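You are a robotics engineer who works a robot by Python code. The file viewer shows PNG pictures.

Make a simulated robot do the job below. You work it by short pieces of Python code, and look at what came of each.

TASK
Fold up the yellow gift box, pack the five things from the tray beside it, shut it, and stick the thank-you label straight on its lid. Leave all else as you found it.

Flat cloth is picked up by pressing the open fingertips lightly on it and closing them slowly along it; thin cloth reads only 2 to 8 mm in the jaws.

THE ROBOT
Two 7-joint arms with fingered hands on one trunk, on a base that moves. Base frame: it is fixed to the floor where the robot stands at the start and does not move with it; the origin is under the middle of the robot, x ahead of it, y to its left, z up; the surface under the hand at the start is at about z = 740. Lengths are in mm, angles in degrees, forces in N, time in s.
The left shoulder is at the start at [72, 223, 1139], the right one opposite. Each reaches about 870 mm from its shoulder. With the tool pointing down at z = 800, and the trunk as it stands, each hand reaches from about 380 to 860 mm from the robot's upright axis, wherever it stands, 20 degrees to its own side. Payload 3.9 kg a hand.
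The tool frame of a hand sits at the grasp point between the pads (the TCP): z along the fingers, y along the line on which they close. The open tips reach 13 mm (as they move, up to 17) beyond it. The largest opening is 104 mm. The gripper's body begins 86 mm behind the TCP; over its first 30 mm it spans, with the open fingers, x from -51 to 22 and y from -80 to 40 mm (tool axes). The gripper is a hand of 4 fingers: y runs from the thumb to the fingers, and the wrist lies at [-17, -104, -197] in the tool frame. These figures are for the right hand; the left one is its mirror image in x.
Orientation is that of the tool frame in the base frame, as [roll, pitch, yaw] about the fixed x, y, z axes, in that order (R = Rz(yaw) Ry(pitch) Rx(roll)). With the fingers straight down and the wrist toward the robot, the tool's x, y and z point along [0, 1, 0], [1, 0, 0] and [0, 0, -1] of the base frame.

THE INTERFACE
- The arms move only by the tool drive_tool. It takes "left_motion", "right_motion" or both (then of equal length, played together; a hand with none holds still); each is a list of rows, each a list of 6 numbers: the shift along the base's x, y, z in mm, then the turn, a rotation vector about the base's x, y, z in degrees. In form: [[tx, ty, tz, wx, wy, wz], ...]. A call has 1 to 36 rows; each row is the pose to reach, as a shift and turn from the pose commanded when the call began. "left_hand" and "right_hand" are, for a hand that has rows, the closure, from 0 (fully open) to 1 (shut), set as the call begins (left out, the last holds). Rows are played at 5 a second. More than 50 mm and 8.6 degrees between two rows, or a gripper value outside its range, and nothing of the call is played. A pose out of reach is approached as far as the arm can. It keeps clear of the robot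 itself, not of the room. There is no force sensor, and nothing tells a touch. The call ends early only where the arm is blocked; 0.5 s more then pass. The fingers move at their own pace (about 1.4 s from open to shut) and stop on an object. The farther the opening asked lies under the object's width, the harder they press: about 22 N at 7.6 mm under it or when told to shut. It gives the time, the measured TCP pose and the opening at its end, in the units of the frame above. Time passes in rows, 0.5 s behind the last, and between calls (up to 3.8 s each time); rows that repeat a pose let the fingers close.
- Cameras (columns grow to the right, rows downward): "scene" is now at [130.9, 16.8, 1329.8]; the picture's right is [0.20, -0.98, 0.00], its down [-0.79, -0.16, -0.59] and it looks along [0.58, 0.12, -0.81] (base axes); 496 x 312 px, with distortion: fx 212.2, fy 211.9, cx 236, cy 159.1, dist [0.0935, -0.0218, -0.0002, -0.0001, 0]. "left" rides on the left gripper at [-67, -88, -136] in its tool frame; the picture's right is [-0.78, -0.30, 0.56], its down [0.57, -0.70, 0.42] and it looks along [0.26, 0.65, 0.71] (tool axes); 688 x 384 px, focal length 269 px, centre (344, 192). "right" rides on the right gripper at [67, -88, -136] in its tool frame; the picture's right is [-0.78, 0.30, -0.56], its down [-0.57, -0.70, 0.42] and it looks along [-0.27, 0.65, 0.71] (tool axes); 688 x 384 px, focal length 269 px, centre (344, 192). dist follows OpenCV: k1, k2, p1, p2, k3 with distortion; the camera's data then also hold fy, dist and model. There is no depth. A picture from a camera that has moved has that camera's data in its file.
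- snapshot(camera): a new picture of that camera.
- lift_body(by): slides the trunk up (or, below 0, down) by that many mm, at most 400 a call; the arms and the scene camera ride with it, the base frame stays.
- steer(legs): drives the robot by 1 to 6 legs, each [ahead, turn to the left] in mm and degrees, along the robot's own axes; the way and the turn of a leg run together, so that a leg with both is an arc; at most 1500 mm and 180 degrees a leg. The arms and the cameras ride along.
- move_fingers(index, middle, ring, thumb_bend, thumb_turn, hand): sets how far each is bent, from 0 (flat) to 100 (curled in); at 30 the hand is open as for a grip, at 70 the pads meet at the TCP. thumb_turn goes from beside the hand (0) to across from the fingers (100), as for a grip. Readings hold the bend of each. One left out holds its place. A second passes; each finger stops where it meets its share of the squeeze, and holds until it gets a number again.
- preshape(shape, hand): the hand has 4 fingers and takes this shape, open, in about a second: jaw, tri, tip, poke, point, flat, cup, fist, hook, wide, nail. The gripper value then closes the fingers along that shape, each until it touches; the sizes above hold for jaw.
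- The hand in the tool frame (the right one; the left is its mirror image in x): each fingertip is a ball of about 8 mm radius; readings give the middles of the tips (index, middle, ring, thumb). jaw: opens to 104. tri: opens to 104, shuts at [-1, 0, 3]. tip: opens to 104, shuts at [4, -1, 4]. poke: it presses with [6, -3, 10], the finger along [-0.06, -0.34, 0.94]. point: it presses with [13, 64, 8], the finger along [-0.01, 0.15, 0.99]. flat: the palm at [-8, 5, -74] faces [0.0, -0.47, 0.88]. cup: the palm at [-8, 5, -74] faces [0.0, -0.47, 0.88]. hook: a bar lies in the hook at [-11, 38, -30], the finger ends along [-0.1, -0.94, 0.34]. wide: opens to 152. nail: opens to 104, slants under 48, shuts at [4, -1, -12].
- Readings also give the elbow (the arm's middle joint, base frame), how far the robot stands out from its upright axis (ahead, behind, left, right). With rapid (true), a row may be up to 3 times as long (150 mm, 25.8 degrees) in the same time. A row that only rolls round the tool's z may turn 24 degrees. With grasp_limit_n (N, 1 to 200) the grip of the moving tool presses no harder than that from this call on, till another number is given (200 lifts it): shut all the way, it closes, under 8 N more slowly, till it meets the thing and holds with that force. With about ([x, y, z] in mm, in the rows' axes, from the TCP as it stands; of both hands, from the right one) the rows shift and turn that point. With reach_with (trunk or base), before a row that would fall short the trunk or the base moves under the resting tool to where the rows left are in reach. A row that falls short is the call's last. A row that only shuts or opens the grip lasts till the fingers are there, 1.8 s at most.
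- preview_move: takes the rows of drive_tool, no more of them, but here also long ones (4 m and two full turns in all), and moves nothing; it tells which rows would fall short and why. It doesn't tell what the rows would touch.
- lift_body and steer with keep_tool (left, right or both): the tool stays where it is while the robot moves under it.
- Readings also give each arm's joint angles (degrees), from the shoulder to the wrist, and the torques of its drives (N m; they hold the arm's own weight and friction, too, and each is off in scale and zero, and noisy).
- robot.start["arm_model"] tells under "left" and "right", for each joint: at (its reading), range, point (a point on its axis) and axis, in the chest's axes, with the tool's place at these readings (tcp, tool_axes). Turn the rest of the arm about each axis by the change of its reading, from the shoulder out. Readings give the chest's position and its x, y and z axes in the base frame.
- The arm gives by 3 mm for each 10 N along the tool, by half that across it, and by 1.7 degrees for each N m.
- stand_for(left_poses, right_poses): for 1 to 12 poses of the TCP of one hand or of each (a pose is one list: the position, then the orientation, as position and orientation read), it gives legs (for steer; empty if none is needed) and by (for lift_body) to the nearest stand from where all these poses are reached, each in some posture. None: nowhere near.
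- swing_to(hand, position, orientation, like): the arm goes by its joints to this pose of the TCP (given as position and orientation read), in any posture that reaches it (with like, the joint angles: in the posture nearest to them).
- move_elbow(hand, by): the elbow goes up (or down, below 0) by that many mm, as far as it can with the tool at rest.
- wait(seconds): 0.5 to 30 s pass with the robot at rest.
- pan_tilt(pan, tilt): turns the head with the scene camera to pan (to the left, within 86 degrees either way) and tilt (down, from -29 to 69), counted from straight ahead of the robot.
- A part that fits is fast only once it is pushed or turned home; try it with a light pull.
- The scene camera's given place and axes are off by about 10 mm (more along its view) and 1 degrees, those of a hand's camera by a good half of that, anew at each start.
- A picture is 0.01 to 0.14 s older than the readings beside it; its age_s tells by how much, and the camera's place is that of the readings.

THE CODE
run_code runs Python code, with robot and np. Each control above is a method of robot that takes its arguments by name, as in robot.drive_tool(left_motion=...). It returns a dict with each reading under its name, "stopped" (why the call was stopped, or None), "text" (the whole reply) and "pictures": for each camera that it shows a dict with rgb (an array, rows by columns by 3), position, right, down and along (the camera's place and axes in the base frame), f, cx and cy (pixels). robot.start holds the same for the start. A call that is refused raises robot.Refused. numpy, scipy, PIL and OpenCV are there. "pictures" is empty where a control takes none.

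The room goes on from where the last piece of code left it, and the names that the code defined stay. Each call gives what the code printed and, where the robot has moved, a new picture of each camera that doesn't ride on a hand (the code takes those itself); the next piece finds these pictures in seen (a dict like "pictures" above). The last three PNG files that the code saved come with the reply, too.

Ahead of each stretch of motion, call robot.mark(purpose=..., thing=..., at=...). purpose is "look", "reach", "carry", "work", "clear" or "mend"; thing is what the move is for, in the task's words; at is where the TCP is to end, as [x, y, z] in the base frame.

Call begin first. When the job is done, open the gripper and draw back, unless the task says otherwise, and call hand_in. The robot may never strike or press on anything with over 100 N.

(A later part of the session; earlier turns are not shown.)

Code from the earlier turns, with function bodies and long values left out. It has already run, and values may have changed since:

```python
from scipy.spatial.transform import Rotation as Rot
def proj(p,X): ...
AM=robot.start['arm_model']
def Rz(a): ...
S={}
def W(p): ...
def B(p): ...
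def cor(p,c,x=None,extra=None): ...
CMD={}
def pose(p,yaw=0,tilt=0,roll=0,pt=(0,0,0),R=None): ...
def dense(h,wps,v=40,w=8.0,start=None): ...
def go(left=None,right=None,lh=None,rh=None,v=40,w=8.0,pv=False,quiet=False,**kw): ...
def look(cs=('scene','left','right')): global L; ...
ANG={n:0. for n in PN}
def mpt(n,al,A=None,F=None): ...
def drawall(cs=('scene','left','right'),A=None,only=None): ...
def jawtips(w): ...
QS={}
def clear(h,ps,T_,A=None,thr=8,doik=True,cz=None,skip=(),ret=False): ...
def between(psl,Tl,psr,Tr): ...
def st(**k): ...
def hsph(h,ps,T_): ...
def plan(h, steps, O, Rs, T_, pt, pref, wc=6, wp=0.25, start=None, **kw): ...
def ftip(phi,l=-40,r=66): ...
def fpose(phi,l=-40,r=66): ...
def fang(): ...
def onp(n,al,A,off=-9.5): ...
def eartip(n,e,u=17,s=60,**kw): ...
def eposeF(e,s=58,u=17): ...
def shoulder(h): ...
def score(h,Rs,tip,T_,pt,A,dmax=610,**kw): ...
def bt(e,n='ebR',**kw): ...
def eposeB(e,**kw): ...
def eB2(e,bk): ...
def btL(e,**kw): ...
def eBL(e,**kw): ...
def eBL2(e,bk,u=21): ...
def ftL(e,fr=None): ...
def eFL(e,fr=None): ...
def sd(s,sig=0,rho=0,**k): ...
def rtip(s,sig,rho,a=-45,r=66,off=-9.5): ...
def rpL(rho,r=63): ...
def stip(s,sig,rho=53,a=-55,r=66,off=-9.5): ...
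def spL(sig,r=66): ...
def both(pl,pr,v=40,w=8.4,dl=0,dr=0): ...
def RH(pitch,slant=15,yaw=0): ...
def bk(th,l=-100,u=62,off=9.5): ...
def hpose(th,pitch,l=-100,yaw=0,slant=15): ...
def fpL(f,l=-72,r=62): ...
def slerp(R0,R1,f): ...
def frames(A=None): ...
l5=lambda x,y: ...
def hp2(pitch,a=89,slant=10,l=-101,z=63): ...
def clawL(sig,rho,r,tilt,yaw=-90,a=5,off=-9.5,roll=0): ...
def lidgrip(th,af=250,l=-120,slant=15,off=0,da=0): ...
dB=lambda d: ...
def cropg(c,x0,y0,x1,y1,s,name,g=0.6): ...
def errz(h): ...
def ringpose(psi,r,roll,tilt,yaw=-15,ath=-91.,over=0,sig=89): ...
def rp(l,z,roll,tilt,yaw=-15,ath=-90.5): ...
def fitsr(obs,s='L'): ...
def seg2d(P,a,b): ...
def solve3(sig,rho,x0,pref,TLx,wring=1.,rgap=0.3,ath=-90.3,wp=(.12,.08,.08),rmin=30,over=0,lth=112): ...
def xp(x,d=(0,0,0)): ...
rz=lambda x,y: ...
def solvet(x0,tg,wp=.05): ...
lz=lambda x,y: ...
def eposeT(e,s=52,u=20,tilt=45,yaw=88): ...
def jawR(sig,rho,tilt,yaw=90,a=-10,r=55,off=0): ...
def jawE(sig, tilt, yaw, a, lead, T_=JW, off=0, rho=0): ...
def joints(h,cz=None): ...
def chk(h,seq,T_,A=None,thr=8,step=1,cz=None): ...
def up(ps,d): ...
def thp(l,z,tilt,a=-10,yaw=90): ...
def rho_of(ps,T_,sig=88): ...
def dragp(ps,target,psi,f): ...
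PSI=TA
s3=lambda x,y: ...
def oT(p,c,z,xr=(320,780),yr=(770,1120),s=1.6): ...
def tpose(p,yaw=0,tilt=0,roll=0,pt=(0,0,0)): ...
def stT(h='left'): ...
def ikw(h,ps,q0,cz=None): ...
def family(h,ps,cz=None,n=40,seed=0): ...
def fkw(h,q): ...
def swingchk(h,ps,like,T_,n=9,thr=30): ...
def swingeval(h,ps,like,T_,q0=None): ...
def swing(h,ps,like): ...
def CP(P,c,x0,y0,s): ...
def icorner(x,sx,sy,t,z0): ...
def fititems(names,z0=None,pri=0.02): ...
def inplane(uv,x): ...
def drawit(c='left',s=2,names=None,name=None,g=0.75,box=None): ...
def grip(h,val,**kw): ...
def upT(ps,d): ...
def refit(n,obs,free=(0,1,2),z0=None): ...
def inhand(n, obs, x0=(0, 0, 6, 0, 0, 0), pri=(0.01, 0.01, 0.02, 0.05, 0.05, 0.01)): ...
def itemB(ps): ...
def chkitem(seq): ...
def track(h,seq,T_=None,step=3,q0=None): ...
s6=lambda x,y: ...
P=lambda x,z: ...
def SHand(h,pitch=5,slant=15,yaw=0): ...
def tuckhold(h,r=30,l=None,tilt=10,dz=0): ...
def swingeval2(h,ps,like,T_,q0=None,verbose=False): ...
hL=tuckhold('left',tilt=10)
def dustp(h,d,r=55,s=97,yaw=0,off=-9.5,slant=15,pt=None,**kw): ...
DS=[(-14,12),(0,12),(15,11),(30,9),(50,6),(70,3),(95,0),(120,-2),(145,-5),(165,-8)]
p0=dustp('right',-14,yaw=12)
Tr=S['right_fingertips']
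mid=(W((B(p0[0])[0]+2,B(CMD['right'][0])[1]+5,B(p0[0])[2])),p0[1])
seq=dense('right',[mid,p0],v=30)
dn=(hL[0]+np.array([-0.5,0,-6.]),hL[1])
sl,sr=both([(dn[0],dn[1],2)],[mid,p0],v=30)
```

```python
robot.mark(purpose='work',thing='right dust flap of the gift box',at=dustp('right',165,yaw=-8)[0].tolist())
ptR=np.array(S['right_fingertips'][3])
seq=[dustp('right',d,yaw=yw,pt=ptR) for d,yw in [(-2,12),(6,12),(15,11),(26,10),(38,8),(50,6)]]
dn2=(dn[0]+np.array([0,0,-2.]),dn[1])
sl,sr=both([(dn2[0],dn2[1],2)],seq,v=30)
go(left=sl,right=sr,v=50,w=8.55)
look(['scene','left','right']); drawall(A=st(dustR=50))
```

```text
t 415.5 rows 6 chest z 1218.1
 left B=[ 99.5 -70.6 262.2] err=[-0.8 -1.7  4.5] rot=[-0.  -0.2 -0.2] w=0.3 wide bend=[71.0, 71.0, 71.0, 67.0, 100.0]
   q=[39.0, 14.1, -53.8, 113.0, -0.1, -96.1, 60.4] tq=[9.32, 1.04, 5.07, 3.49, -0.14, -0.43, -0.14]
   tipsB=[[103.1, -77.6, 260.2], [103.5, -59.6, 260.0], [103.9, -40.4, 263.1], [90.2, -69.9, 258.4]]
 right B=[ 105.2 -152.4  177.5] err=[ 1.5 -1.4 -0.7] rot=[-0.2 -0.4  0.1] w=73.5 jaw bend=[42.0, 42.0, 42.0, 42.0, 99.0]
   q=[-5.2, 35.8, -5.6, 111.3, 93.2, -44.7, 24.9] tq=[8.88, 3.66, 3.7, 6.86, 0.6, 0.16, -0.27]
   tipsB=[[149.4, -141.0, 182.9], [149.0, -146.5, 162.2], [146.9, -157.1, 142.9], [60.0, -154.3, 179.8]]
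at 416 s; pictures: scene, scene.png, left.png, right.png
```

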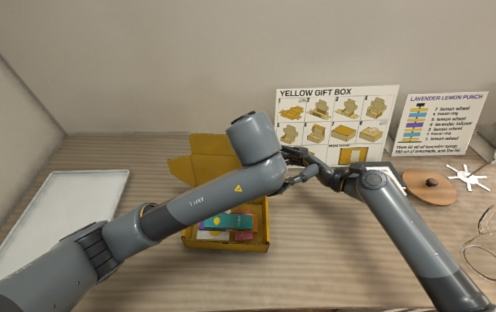

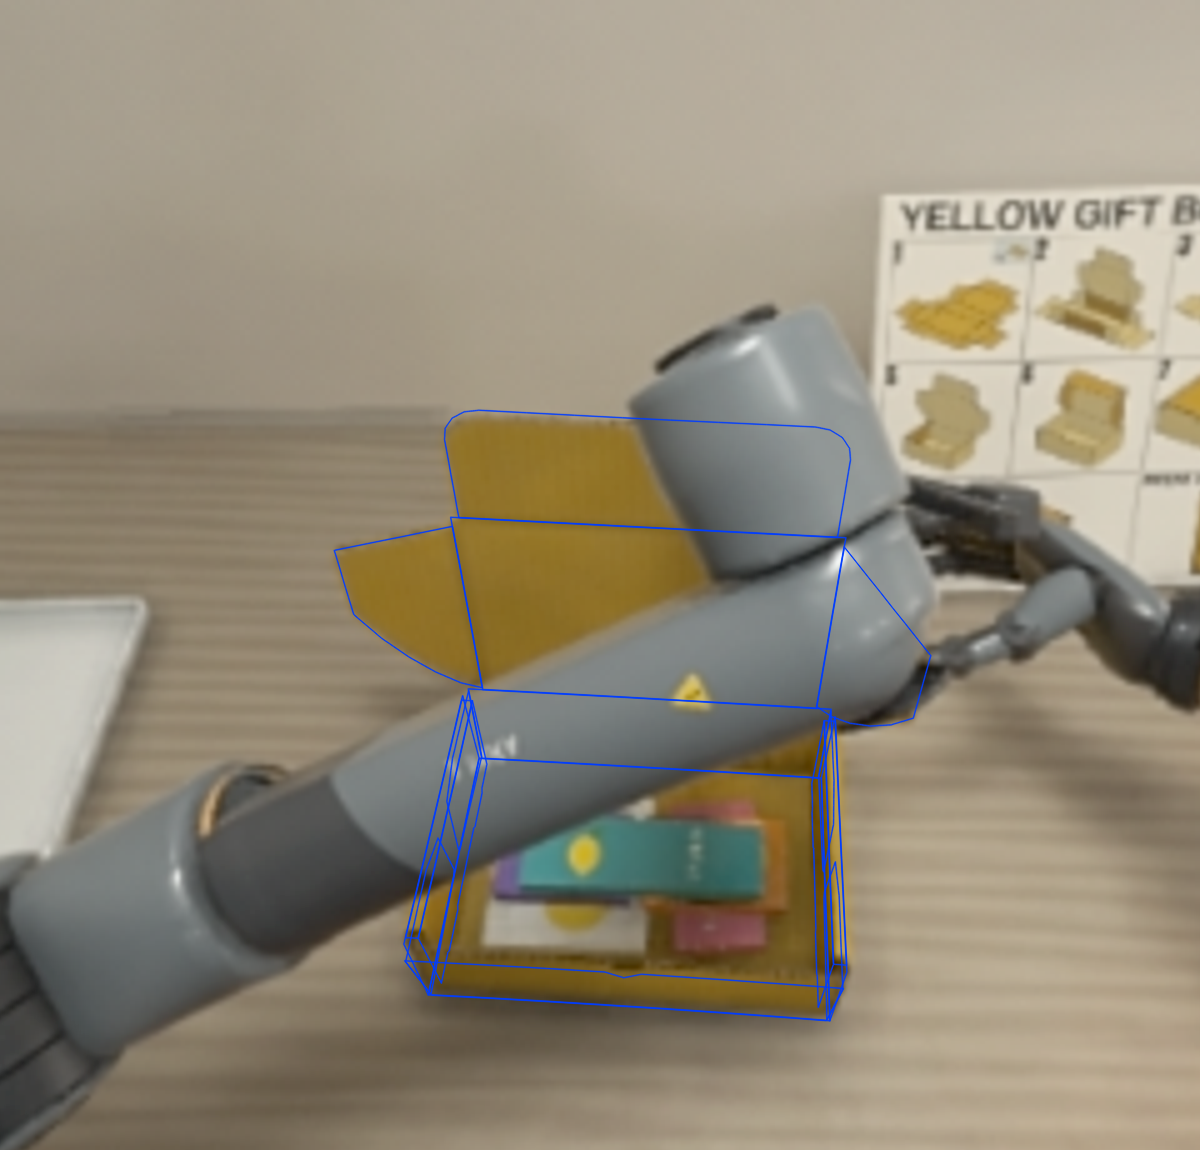

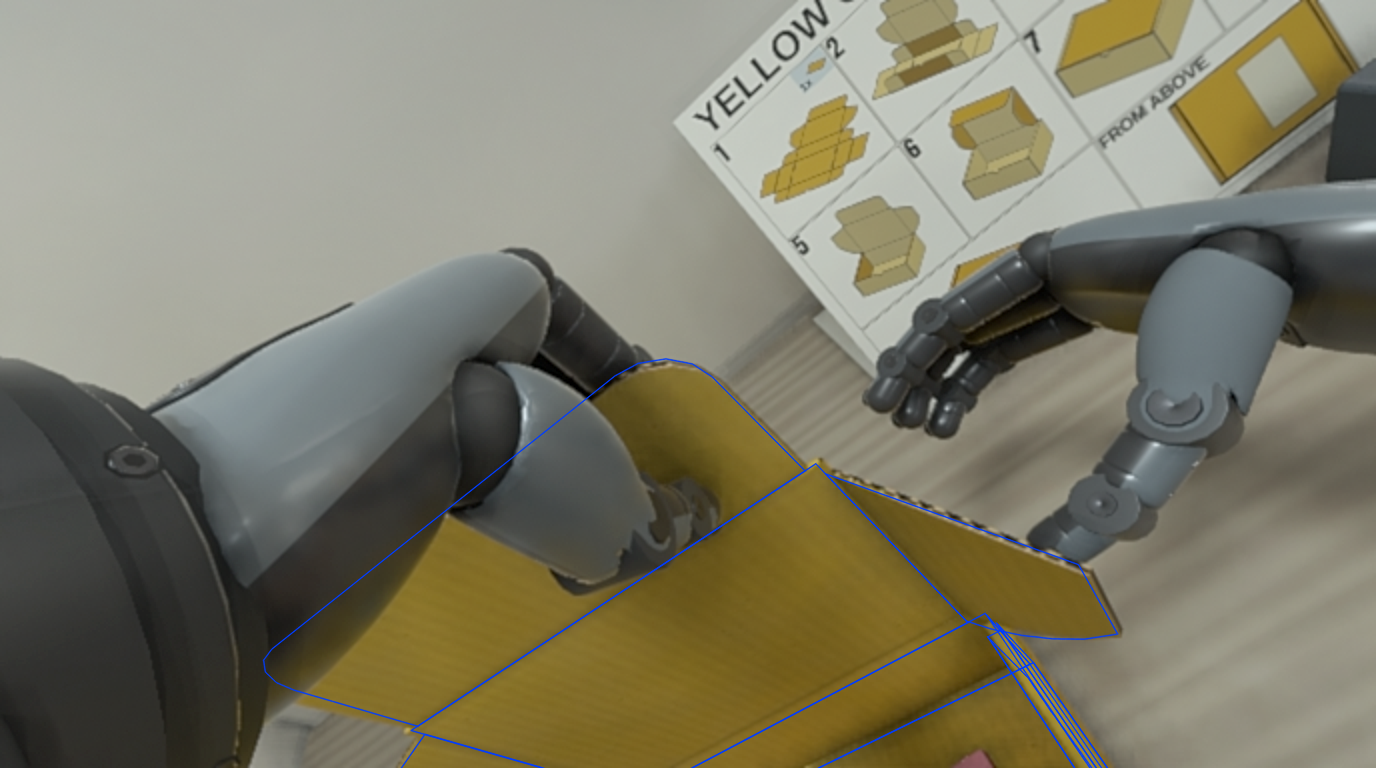

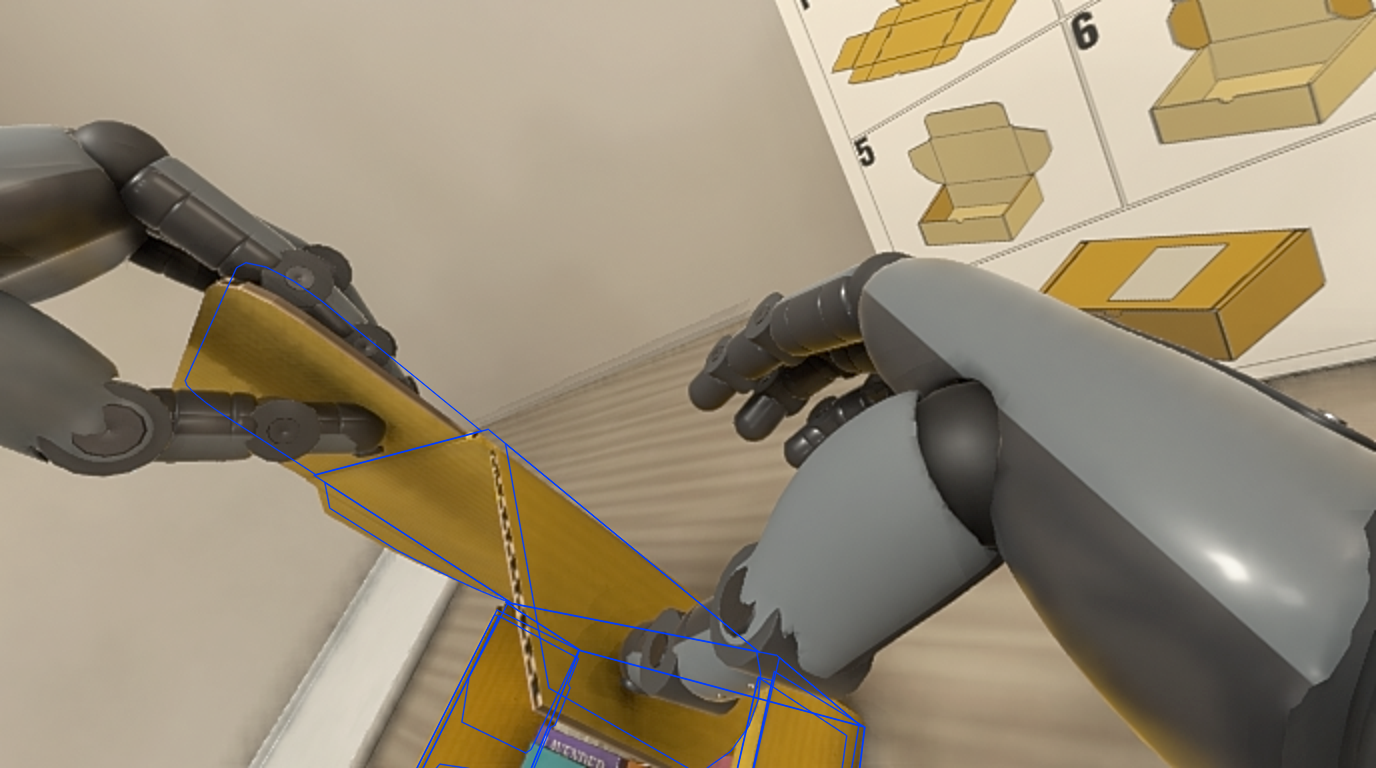

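```python
seq=[dustp('right',d,yaw=yw,pt=ptR,da=-2) for d,yw in [(70,3),(95,0),(120,-2),(140,-4),(154,-6),(164,-8)]]
go(right=seq,v=30)
look(['scene','left','right']); drawall(A=st(dustR=164,da=-2))
```

```text
t 417.3 rows 6 chest z 1218.1
 left B=[ 99.7 -70.7 262.2] err=[-0.6 -1.9  4.5] rot=[-0.  -0.3 -0.2] w=0.1 wide bend=[71.0, 71.0, 71.0, 67.0, 100.0]
   q=[39.1, 14.1, -53.8, 113.0, -0.1, -96.1, 60.4] tq=[8.97, 1.07, 4.92, 4.06, -0.09, -0.55, -0.19]
   tipsB=[[103.4, -77.7, 260.2], [103.8, -59.7, 260.1], [104.2, -40.5, 263.1], [90.4, -70.1, 258.4]]
 right B=[113.  -69.  176.9] err=[ 0.4 -0.6 -0.3] rot=[-0.   0.2  0.3] w=72.1 jaw bend=[42.0, 42.0, 42.0, 43.0, 99.0]
   q=[-8.4, 20.1, -18.1, 117.8, 47.9, -32.5, 53.7] tq=[7.63, -0.33, 1.96, 7.76, -0.53, 1.16, -0.16]
   tipsB=[[158.6, -68.4, 182.0], [156.7, -73.6, 161.2], [152.0, -83.3, 141.9], [68.3, -60.8, 180.8]]
at 417 s; pictures: scene, scene.png, left.png, right.png
```

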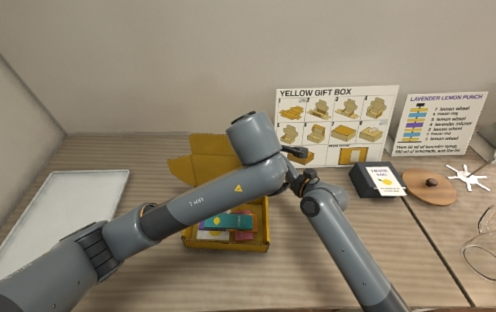

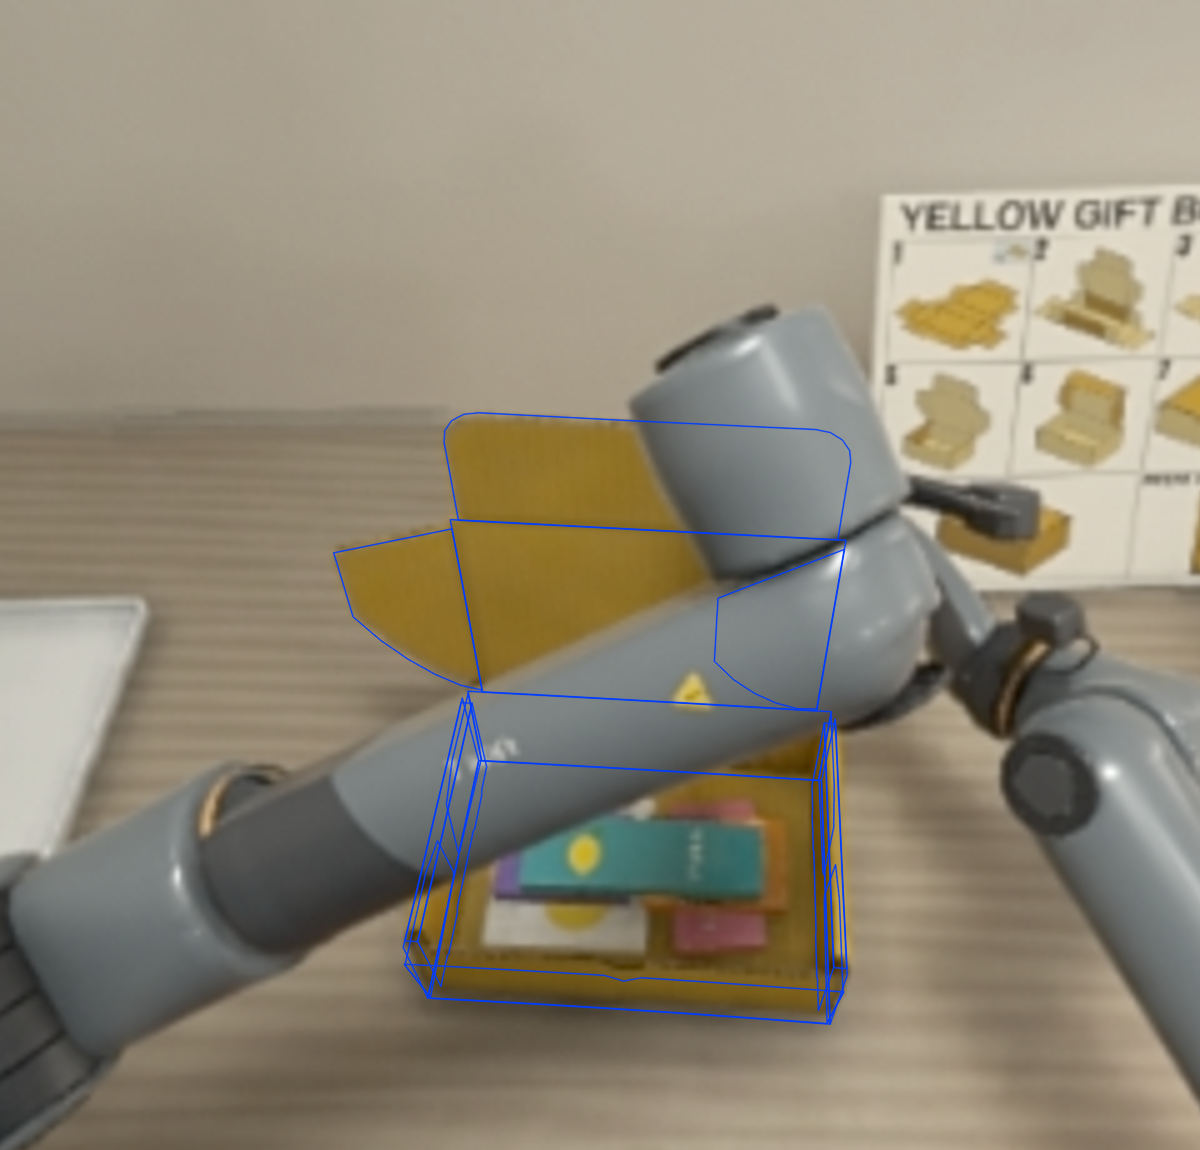

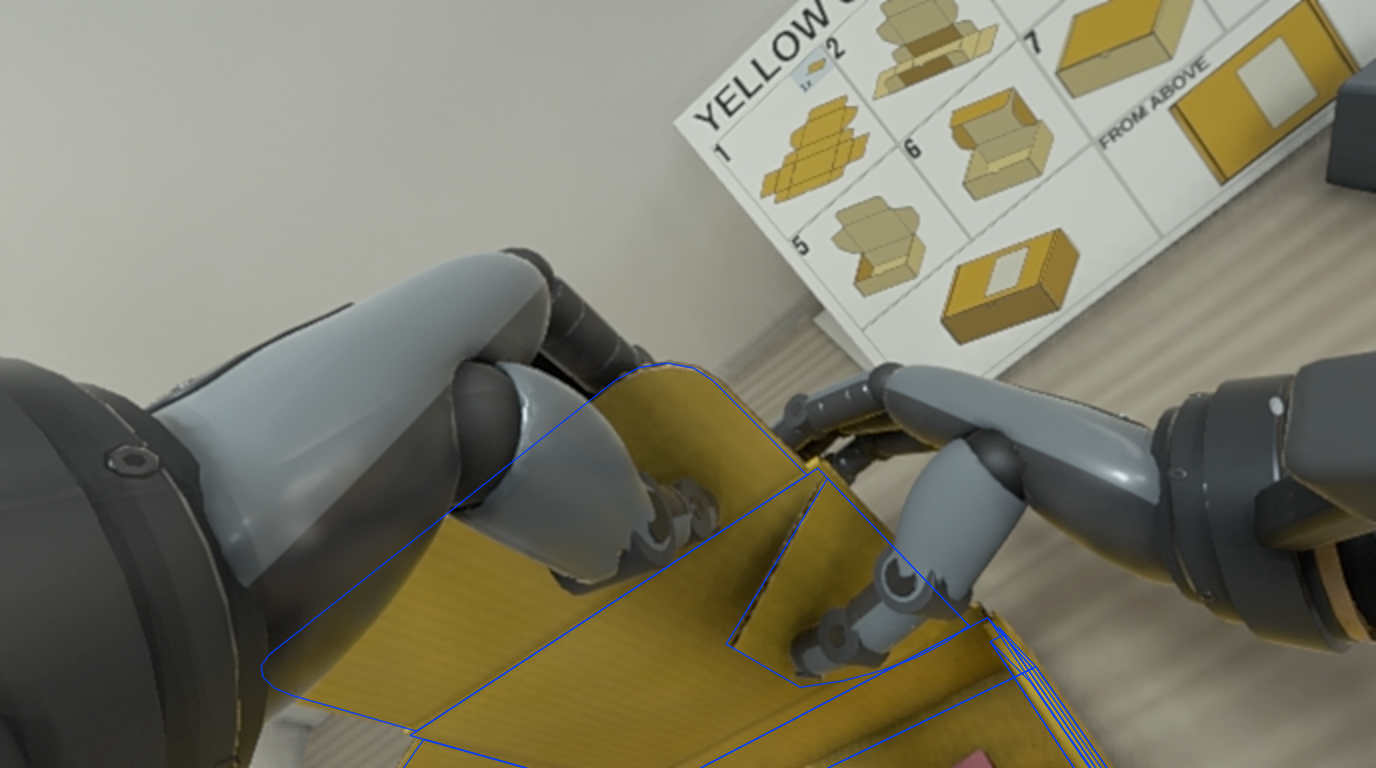

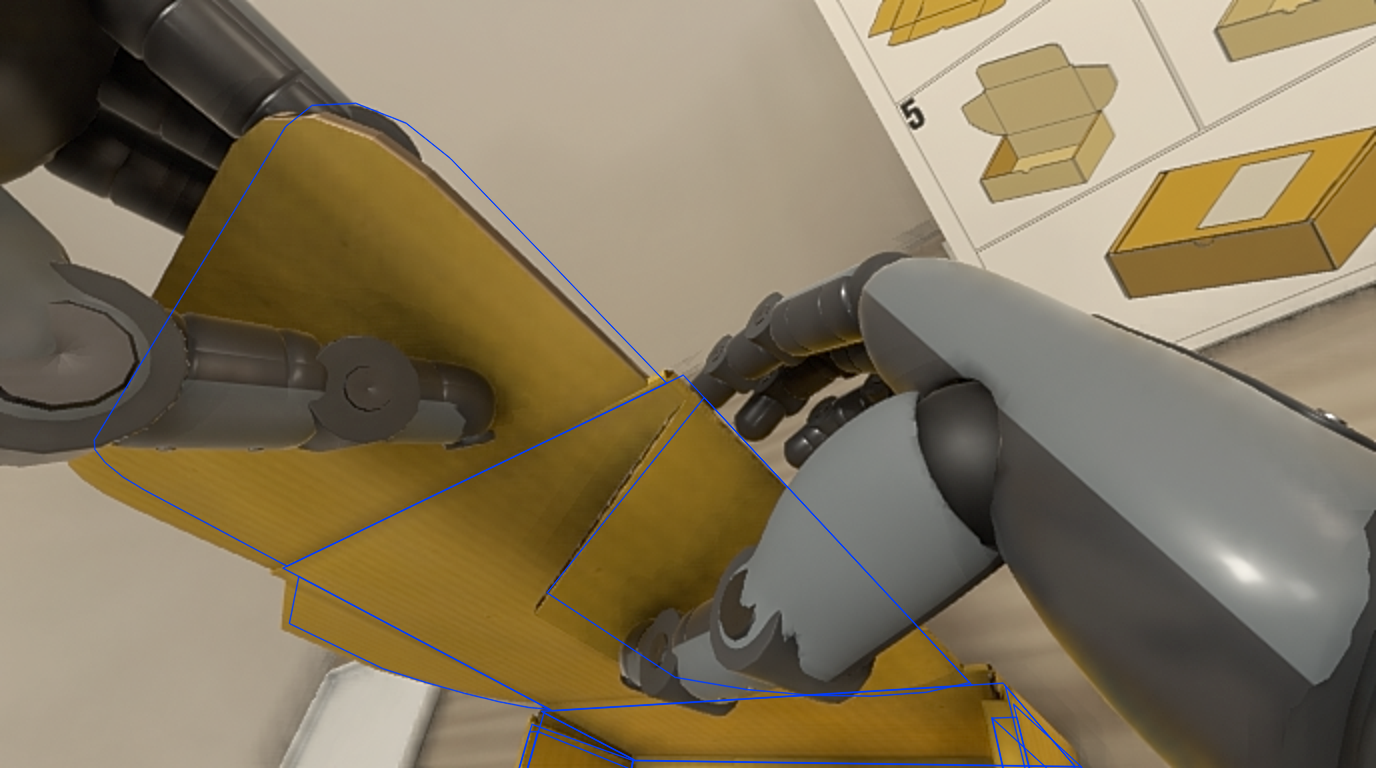

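```python
print(AM['right']['range'])
def tuckhold(h,r=30,l=None,tilt=10,dz=0):
    l=(-68 if h=='left' else 68) if l is None else l
    return pose(onp('tuck',(312+r,l),st(tuck=0,lid=0),0)+[0,0,dz],0,tilt)
A92=st(dustR=92)
ret=[dustp('right',d,yaw=yw,pt=ptR,da=-2) for d,yw in [(140,-4),(115,-1),(92,0),(70,0)]]
hR=tuckhold('right',r=32,l=62); aR=up(hR,(0,0,70))
print(B(hR[0]).round(), B(ret[-1][0]).round())
def slerpR(R0,R1,f): return Rot.from_rotvec(Rot.from_matrix(R1@R0.T).as_rotvec()*f).as_matrix()@R0
m1=(W((88,-140,255)),slerpR(ret[-1][1],aR[1],0.22)); m2=(W((97,-90,335)),slerpR(ret[-1][1],aR[1],0.55))
sR=dense('right',[m1,m2,aR,hR],v=40,start=ret[-1])
print(len(sR)); q=track('right',dense('right',ret,v=30)+sR,step=2)
chk('right',sR,jawtips(60),A92,thr=10)
# left
ptL=np.array([-0.1,-45.3,3.5])
pL0=dustp('left',-14,s=113,yaw=12,pt=ptL); print('pL0',B(pL0[0]).round())
l1=up(hL,(0,0,62)); l2=(W((125,90,335)),slerpR(hL[1],pL0[1],0.5)); l3=(W((160,200,255)),slerpR(hL[1],pL0[1],0.9))
sL=dense('left',[l1,l2,l3,pL0],v=40,start=hL); print(len(sL)); track('left',sL,step=2)
mir=lambda T_:[[-x,y,z] for x,y,z in T_]
chk('left',sL,mir(jawtips(72)),A92,thr=10)
```

```text
[[-66.0, 170.0], [-23.0, 147.0], [-147.0, 147.0], [2.0, 144.0], [-164.0, 164.0], [-115.0, 115.0], [-172.0, 172.0]]
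[102.  62. 268.] [  89. -141.  179.]
14
0 [593. 339. 179.] [-10.  26. -17. 120.  57. -33.  49.] e 0 elbow [120.  75. 214.] 
2 [576. 299. 180.] [-12.  33. -11. 121.  76. -36.  38.] e 0 elbow [113.  41. 233.] 
4 [581. 279. 205.] [-11.  35.  -8. 125.  69. -40.  44.] e 0 elbow [116.  30. 240.] 
6 [580. 279. 255.] [ -8.  37.  -7. 134.  53. -51.  58.] e 0 elbow [135.  19. 246.] 
8 [587. 304. 295.] [  3.  40. -13. 138.  39. -64.  68.] e 0 elbow [190.  15. 254.] 
10 [594. 328. 335.] [ 19.  42. -21. 139.  32. -80.  75.] e 0 elbow [266.  17. 279.] 
12 [602. 389. 336.] [ 37.  36. -39. 132.  22. -94.  79.] e 0 elbow [344.  61. 305.] 
14 [610. 449. 337.] [  53.   26.  -52.  120.   18. -105.   80.] e 0 elbow [402. 128. 340.] 
16 [614. 479. 303.] [  57.   21.  -60.  112.   15. -106.   81.] e 0 elbow [412. 159. 346.] 
17 [614. 479. 268.] [  54.   22.  -63.  110.   12. -102.   83.] e 0 elbow [404. 152. 334.] 
pL0 [163. 155. 189.]
13
0 [600. 349. 297.] [  42.   13.  -51.  114.    2. -101.   59.] e 0 elbow [363. 652. 281.] 
2 [608. 380. 329.] [  40.   14.  -40.  119.   10. -100.   54.] e 0 elbow [356. 666. 276.] 
4 [623. 442. 332.] [ 30.  16. -23. 124.  25. -94.  47.] e 0 elbow [321. 693. 252.] 
6 [639. 504. 335.] [ 26.  16.  -4. 120.  44. -92.  39.] e 0 elbow [303. 702. 242.] 
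8 [662. 558. 295.] [ 24.  14.   9. 107.  61. -89.  28.] e 0 elbow [293. 704. 236.] 
10 [685. 611. 255.] [ 28.  16.  19.  86.  75. -91.  17.] e 0 elbow [311. 713. 250.] 
12 [684. 565. 189.] [ 27.  10.  18.  76.  77. -87.  10.] e 0 elbow [306. 686. 240.]
at 417 s; pictures: none, as the robot has not moved
```

```python
TL=mir(jawtips(72)); TR=jawtips(60)
sl=[hL]*2+sL; sr=[ret[-1]]*1+sR; n=max(len(sl),len(sr)); sl+= [sl[-1]]*(n-len(sl)); sr+=[sr[-1]]*(n-len(sr))
QS.clear()
for i in range(n): print(i,B(sl[i][0]).round(),B(sr[i][0]).round(),between(sl[i],TL,sr[i],TR))
print('left sweep')
seqL=[dustp('left',d,s=113,yaw=yw,pt=ptL) for d,yw in DS]
qL=track('left',seqL,step=2,q0=np.array([27,10,18,76,77,-87,10.]))
for (d,yw),ps in zip(DS,seqL): print(d,clear('left',ps,TL,st(dustL=d,dustR=92),thr=6,doik=False),between(ps,TL,hR,jawtips(3)))
def tuckp(ph,lid=0,r=52,l=20,tilt=10,yaw=0,pt=(0,-33,3),**kw):
    return pose(onp('tuck',(312+r,l),st(tuck=ph,lid=lid,**kw),-9.5),yaw,tilt,pt=pt)
def lidrot(ps,d,f=1.0,A=None):
    F=frames(A or ANG); hp=W(mpt('lid',(158,0),F=F)); ax=Rz(PSI+ANG['dpsi'])@np.array([0,-1.,0])
    R=Rot.from_rotvec(ax*np.radians(d)).as_matrix(); R2=Rot.from_rotvec(ax*np.radians(d*f)).as_matrix()
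    return (hp+R@(ps[0]-hp),R2@ps[1])
pinL=pose(onp('lid',(158+113,55),st(),2),R=SHand('left',5,15,-8))
T50=jawtips(50); q=np.array([54,22,-63,110,12,-102,83.])
for ph,lid,tl in [(-12,0,10),(0,0,10),(30,0,10),(60,0,10),(95,0,10),(97,10,10),(99,20,10),(100,35,15),(100,50,22),(100,60,25),(100,66,25)]:
    ps=tuckp(ph,lid,tilt=tl); q,e,P=ikw('right',ps,q); A=st(tuck=ph,lid=lid,dustR=92,dustL=175 if lid<=20 else 97)
    print(ph,lid,B(ps[0]).round(),q.round(),round(e),clear('right',ps,T50,A,thr=8,doik=False), between(lidrot(pinL,min(lid,20)),mir(jawtips(6)),ps,T50), clear('left',lidrot(pinL,lid),mir(jawtips(6)),A,thr=6,doik=False) if lid<=20 else '')
```

```text
0 [101. -69. 266.] [  89. -141.  179.] hands ringT/indexT:80
1 [101. -69. 266.] [  89. -140.  205.] hands ringT/indexT:57
2 [101. -69. 297.] [  88. -140.  230.] hands ringT/indexT:61
3 [101. -69. 328.] [  88. -140.  255.] hands ringT/indexM:64
4 [106. -37. 329.] [  90. -128.  275.] hands ringT/indexT:63
5 [110.  -5. 331.] [  93. -115.  295.] hands ringT/indexT:68
6 [115.  27. 332.] [  95. -102.  315.] hands ringT/indexT:80
7 [120.  58. 334.] [ 97. -90. 335.] hands ringT/indexT:96
8 [125.  90. 335.] [ 98. -60. 336.] hands ringT/indexT:100
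9 [134. 118. 315.] [ 99. -29. 336.] hands ringT/indexT:100
10 [142. 145. 295.] [100.   1. 337.] hands ringT/indexT:104
11 [151. 173. 275.] [101.  32. 337.] hands ringT/indexT:111
12 [160. 200. 255.] [102.  62. 338.] hands ringT/indexT:121
13 [162. 177. 222.] [102.  62. 303.] hands ringT/indexT:105
14 [163. 155. 189.] [102.  62. 268.] hands ringT/indexT:91
left sweep
0 [684. 565. 189.] [ 27.  10.  18.  76.  77. -87.  10.] e 0 elbow [306. 686. 240.] 
2 [657. 573. 192.] [ 21.   9.  19.  84.  77. -88.  12.] e 0 elbow [278. 685. 224.] 
4 [625. 567. 194.] [ 12.   5.  18.  98.  74. -86.  17.] e 0 elbow [232. 668. 203.] 
6 [602. 536. 196.] [  3.  -2.  14. 110.  66. -80.  21.] e 0 elbow [187. 634. 192.] 
8 [614. 494. 195.] [  1.  -8.   8. 112.  57. -73.  24.] e 0 elbow [177. 602. 193.] 
9 [629. 483. 193.] [  2. -10.   6. 111.  53. -69.  25.] e 0 elbow [180. 592. 195.] 
-14 dustL-thumbP:-2 dustL-thumbT:-2 hands thumbT/indexT:102
0 dustL-thumbT:1 dustL-thumbP:2 hands ringT/indexT:102
15 dustL-thumbT:2 hands ringT/indexT:93
30 dustL-thumbT:2 hands ringT/indexT:85
50 dustL-thumbT:2 hands ringT/indexT:73
70 dustL-thumbT:2 hands ringT/indexT:60
95 dustL-thumbT:1 hands ringT/indexT:44
120 dustL-thumbT:1 hands ringT/indexT:35
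145 dustL-thumbT:-0 hands ringT/indexT:40
165 dustL-thumbT:-1 hands thumbP/thumbT:50
-12 0 [156.  20. 292.] [ 55.  28. -57. 109.  17. -97.  77.] 0 tuck-thumbT:-9 tuck+thumbP:-5 hands ringT/thumbT:54 lid-indexT:-0 lid-middleT:0 dustL-thumbT:-2 dustL+indexT:4
0 0 [145.  20. 296.] [ 54.  28. -57. 111.  16. -99.  77.] 0 tuck+thumbP:-8 tuck+thumbT:-8 hands ringT/thumbT:56 lid-indexT:-0 lid-middleT:0 dustL-thumbT:-2 dustL+indexT:4
30 0 [118.  20. 296.] [  53.   28.  -58.  116.   15. -103.   79.] 0 tuck-thumbP:-4 tuck-thumbT:-4 hands ringT/thumbT:59 lid-indexT:-0 lid-middleT:0 dustL-thumbT:-2 dustL+indexT:4
60 0 [ 94.  20. 282.] [  51.   28.  -60.  119.   13. -104.   81.] 0 tuck-thumbT:1 hands ringT/indexT:51 lid-indexT:-0 lid-middleT:0 dustL-thumbT:-2 dustL+indexT:4
95 0 [ 79.  20. 254.] [  48.   29.  -64.  120.    9. -103.   84.] 0 tuck-thumbT:1 hands ringT/indexT:22 lid-indexT:-0 lid-middleT:0 tuck+thumbB:4 dustL-thumbT:-2 dustL+indexT:4
97 10 [ 51.  20. 242.] [  46.   28.  -67.  123.    6. -106.   86.] 0 lid-indexT:5 lid-middleT:5 tuck-thumbT:1 tuck-middleT:5 hands ringT/indexT:12 lid-indexT:-0 lid-middleT:0 tuck+thumbB:3 dustL-thumbT:-2 dustL+indexT:4
99 20 [ 26.  20. 227.] [  44.   28.  -70.  126.    3. -107.   88.] 0 lid-indexT:3 lid-middleT:3 tuck-thumbT:1 tuck+ringT:3 hands ringT/indexT:5 lid-indexT:-0 lid-middleT:0 tuck+thumbB:2 dustL-thumbT:-2 dustL+indexT:4
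100 35 [ -7.  20. 200.] [  42.   28.  -80.  127.   -7. -108.   94.] 0 lid-indexT:1 lid-middleT:1 tuck-thumbT:1 hands ringT/indexM:17 
100 50 [-32.  20. 168.] [  40.   28.  -90.  123.  -20. -108.  100.] 0 lid-indexT:-2 lid-middleT:-2 tuck-thumbT:1 hands thumbP/indexM:27 
100 60 [-43.  20. 143.] [  39.   27.  -95.  120.  -25. -107.  104.] 0 lid-indexT:-6 lid-middleT:-6 tuck-thumbT:1 hands forearm/cam:27 
100 66 [-47.  20. 126.] [  38.   26.  -97.  117.  -26. -106.  106.] 0 lid+indexT:-9 lid+middleT:-9 tuck-thumbT:1 hands forearm/cam:24
at 417 s; pictures: none, as the robot has not moved
```

```python
robot.mark(purpose='clear',thing='right dust flap of the gift box',at=ret[-1][0].tolist())
sl,sr=both([(hL[0]+np.array([0,0,-1.]),hL[1],4)],ret,v=30,dl=2)
go(left=sl,right=sr,v=50,w=8.55)
look(['scene','left','right']); drawall(A=st(dustR=92))
```

```text
t 418.7 rows 4 chest z 1218.0
 left B=[100.4 -69.8 265.1] err=[-0.4 -1.1  0.4] rot=[-0.   0.  -0.1] w=0.0 wide bend=[71.0, 71.0, 71.0, 67.0, 100.0]
   q=[39.4, 13.8, -53.6, 112.9, 0.2, -96.6, 60.2] tq=[12.83, -1.36, 6.71, 6.62, -1.46, 0.49, 0.0]
   tipsB=[[104.1, -76.8, 263.1], [104.4, -58.8, 262.9], [104.8, -39.6, 266.0], [89.9, -69.0, 260.6]]
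 right B=[  91.3 -140.4  179.8] err=[2.1 0.3 0.5] rot=[-0.  -0.1 -0. ] w=74.4 jaw bend=[42.0, 42.0, 42.0, 41.0, 99.0]
   q=[-10.7, 37.9, -9.7, 119.1, 83.3, -33.9, 34.9] tq=[7.8, 3.43, 4.24, 6.54, -0.2, 0.86, -0.15]
   tipsB=[[136.4, -133.8, 185.1], [135.3, -139.2, 164.3], [132.1, -149.4, 145.0], [46.2, -137.9, 183.3]]
at 419 s; pictures: scene, scene.png, left.png, right.png
```

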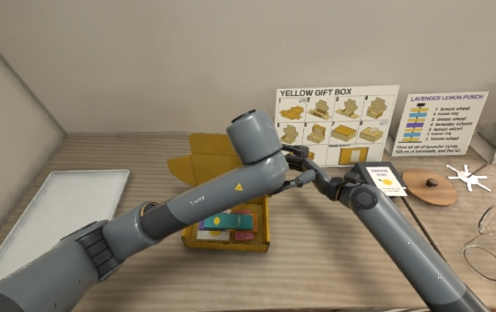

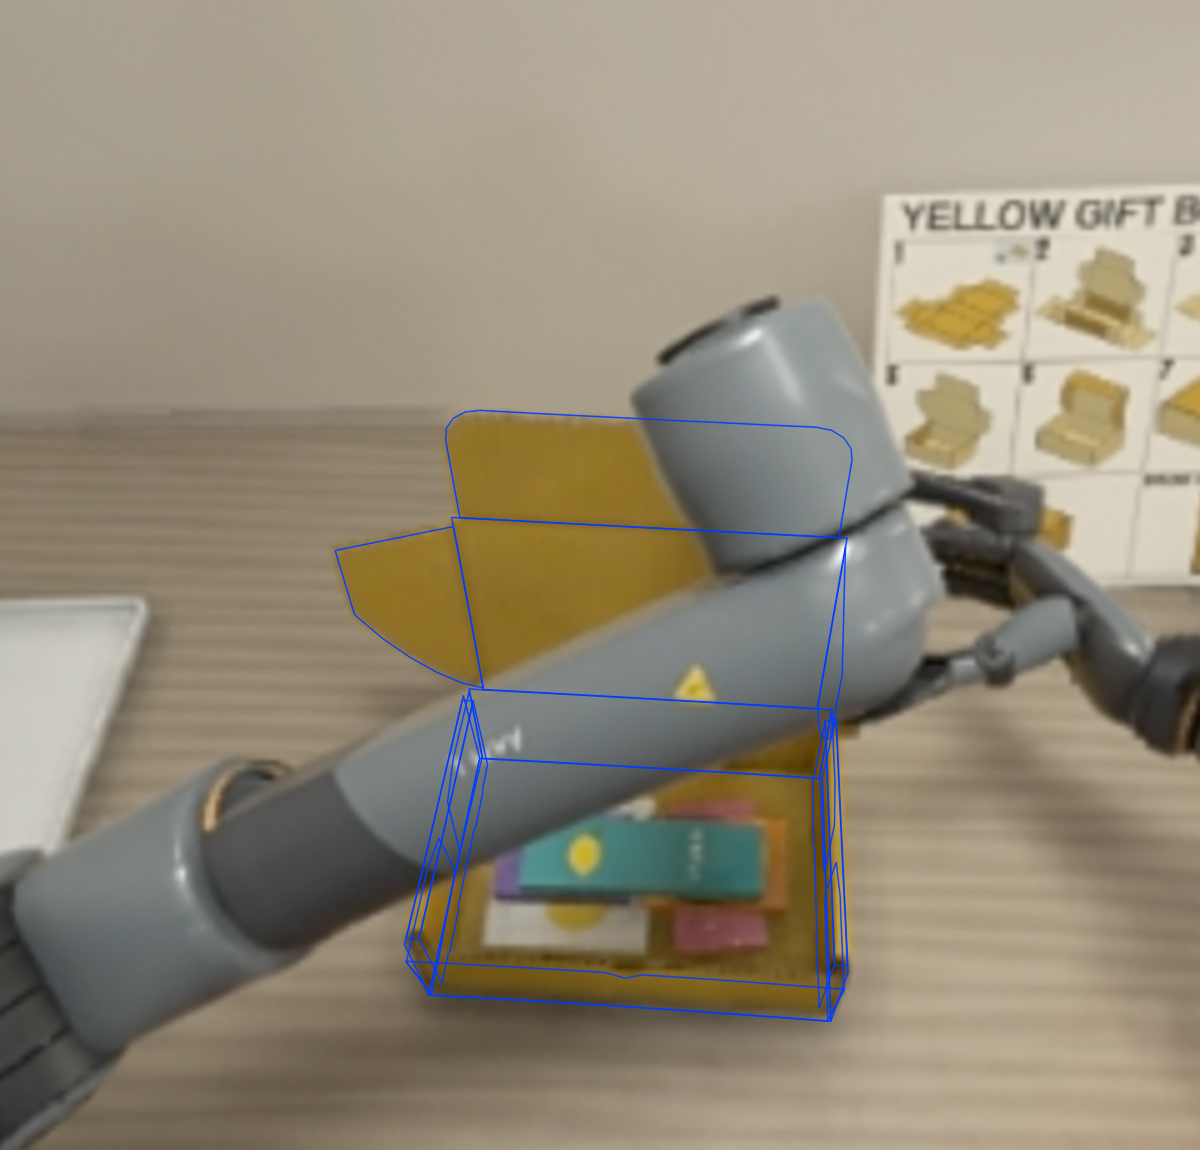

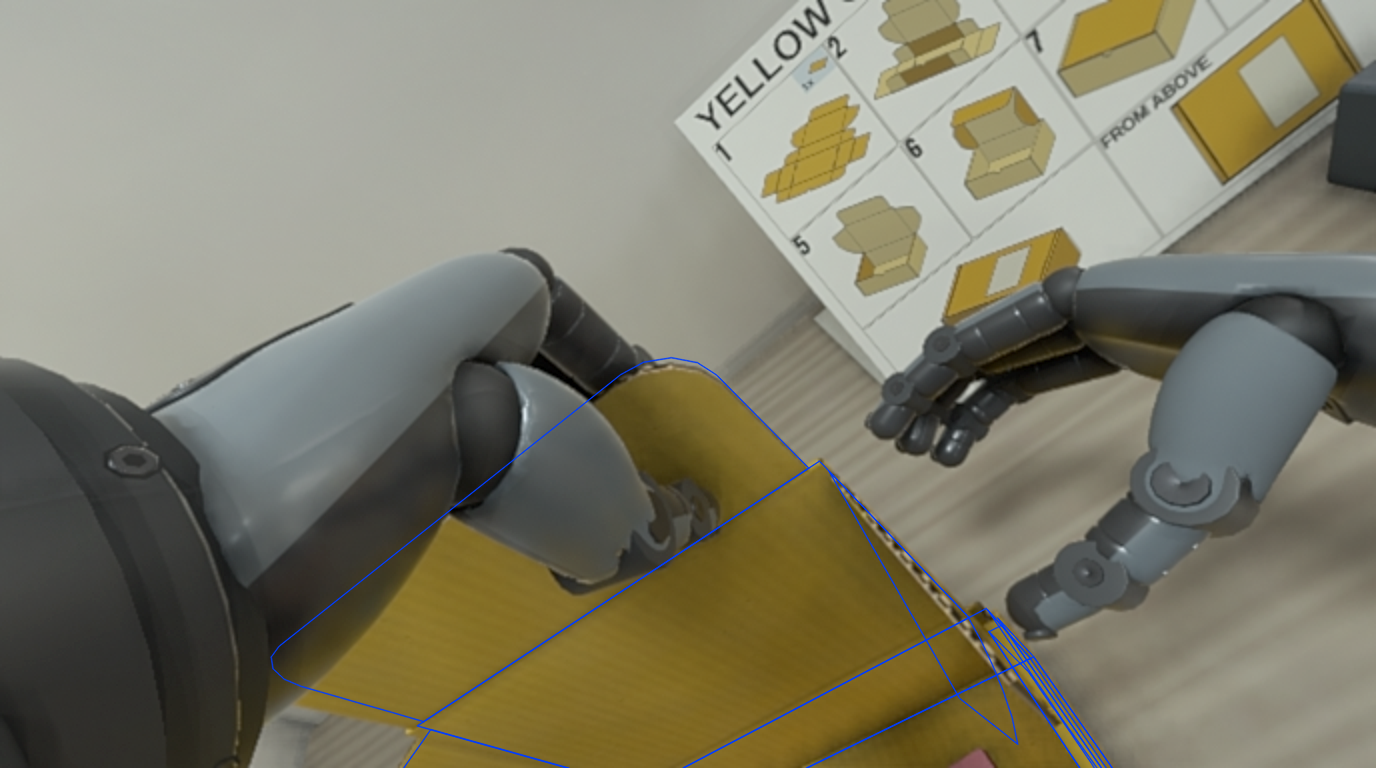

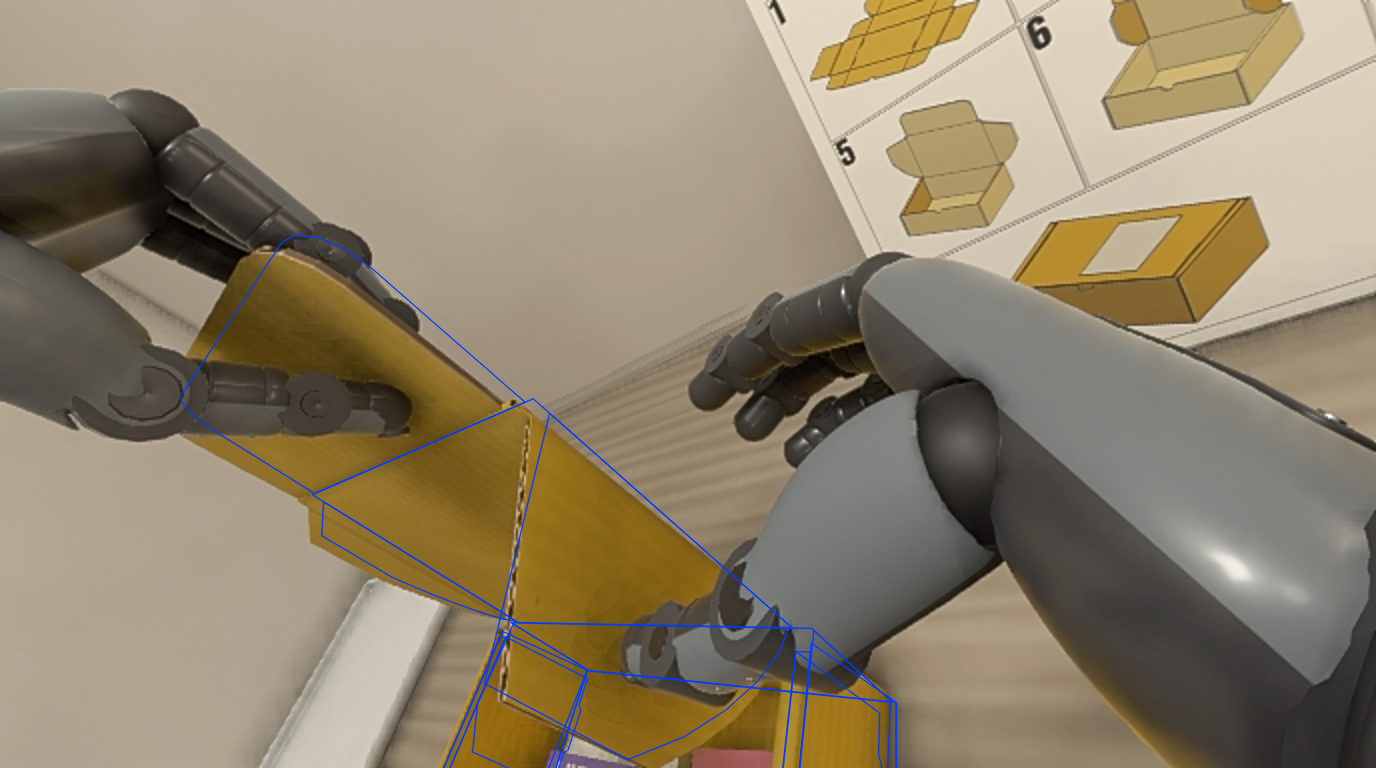

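```python
cropg('left',380,210,580,384,6,'a.png',0.7); cropg('right',220,180,420,384,5,'b.png',0.7); cropg('scene',240,150,310,220,12,'c.png',0.7)
for d in (70,76,80,84,88):
    X=W(mpt('dustR',(281,-179),st(dustR=d))); X2=W(mpt('dustR',(226,-179),st(dustR=d)))
    print(d,(proj(cor(L['left'],'left'),X)*2).round(),(proj(cor(L['left'],'left'),X2)*2).round(),(proj(cor(L['right'],'right'),X)*2).round(),proj(cor(L['scene'],'scene'),X).round(1),proj(cor(L['scene'],'scene'),X2).round(1))
```

```text
70 [[1039.  638.]] [[1085.  695.]] [[554. 673.]] [[278.6 184.3]] [[275.5 196.8]]
76 [[1020.  658.]] [[1069.  711.]] [[532. 680.]] [[275.9 184.8]] [[273.  197.3]]
80 [[1006.  670.]] [[1057.  721.]] [[518. 683.]] [[274. 185.]] [[271.3 197.5]]
84 [[991. 681.]] [[1045.  730.]] [[506. 685.]] [[272.2 185.1]] [[269.5 197.6]]
88 [[975. 690.]] [[1031.  737.]] [[494. 685.]] [[270.2 185.1]] [[267.7 197.5]]
at 419 s; pictures: a.png, b.png, c.png
```

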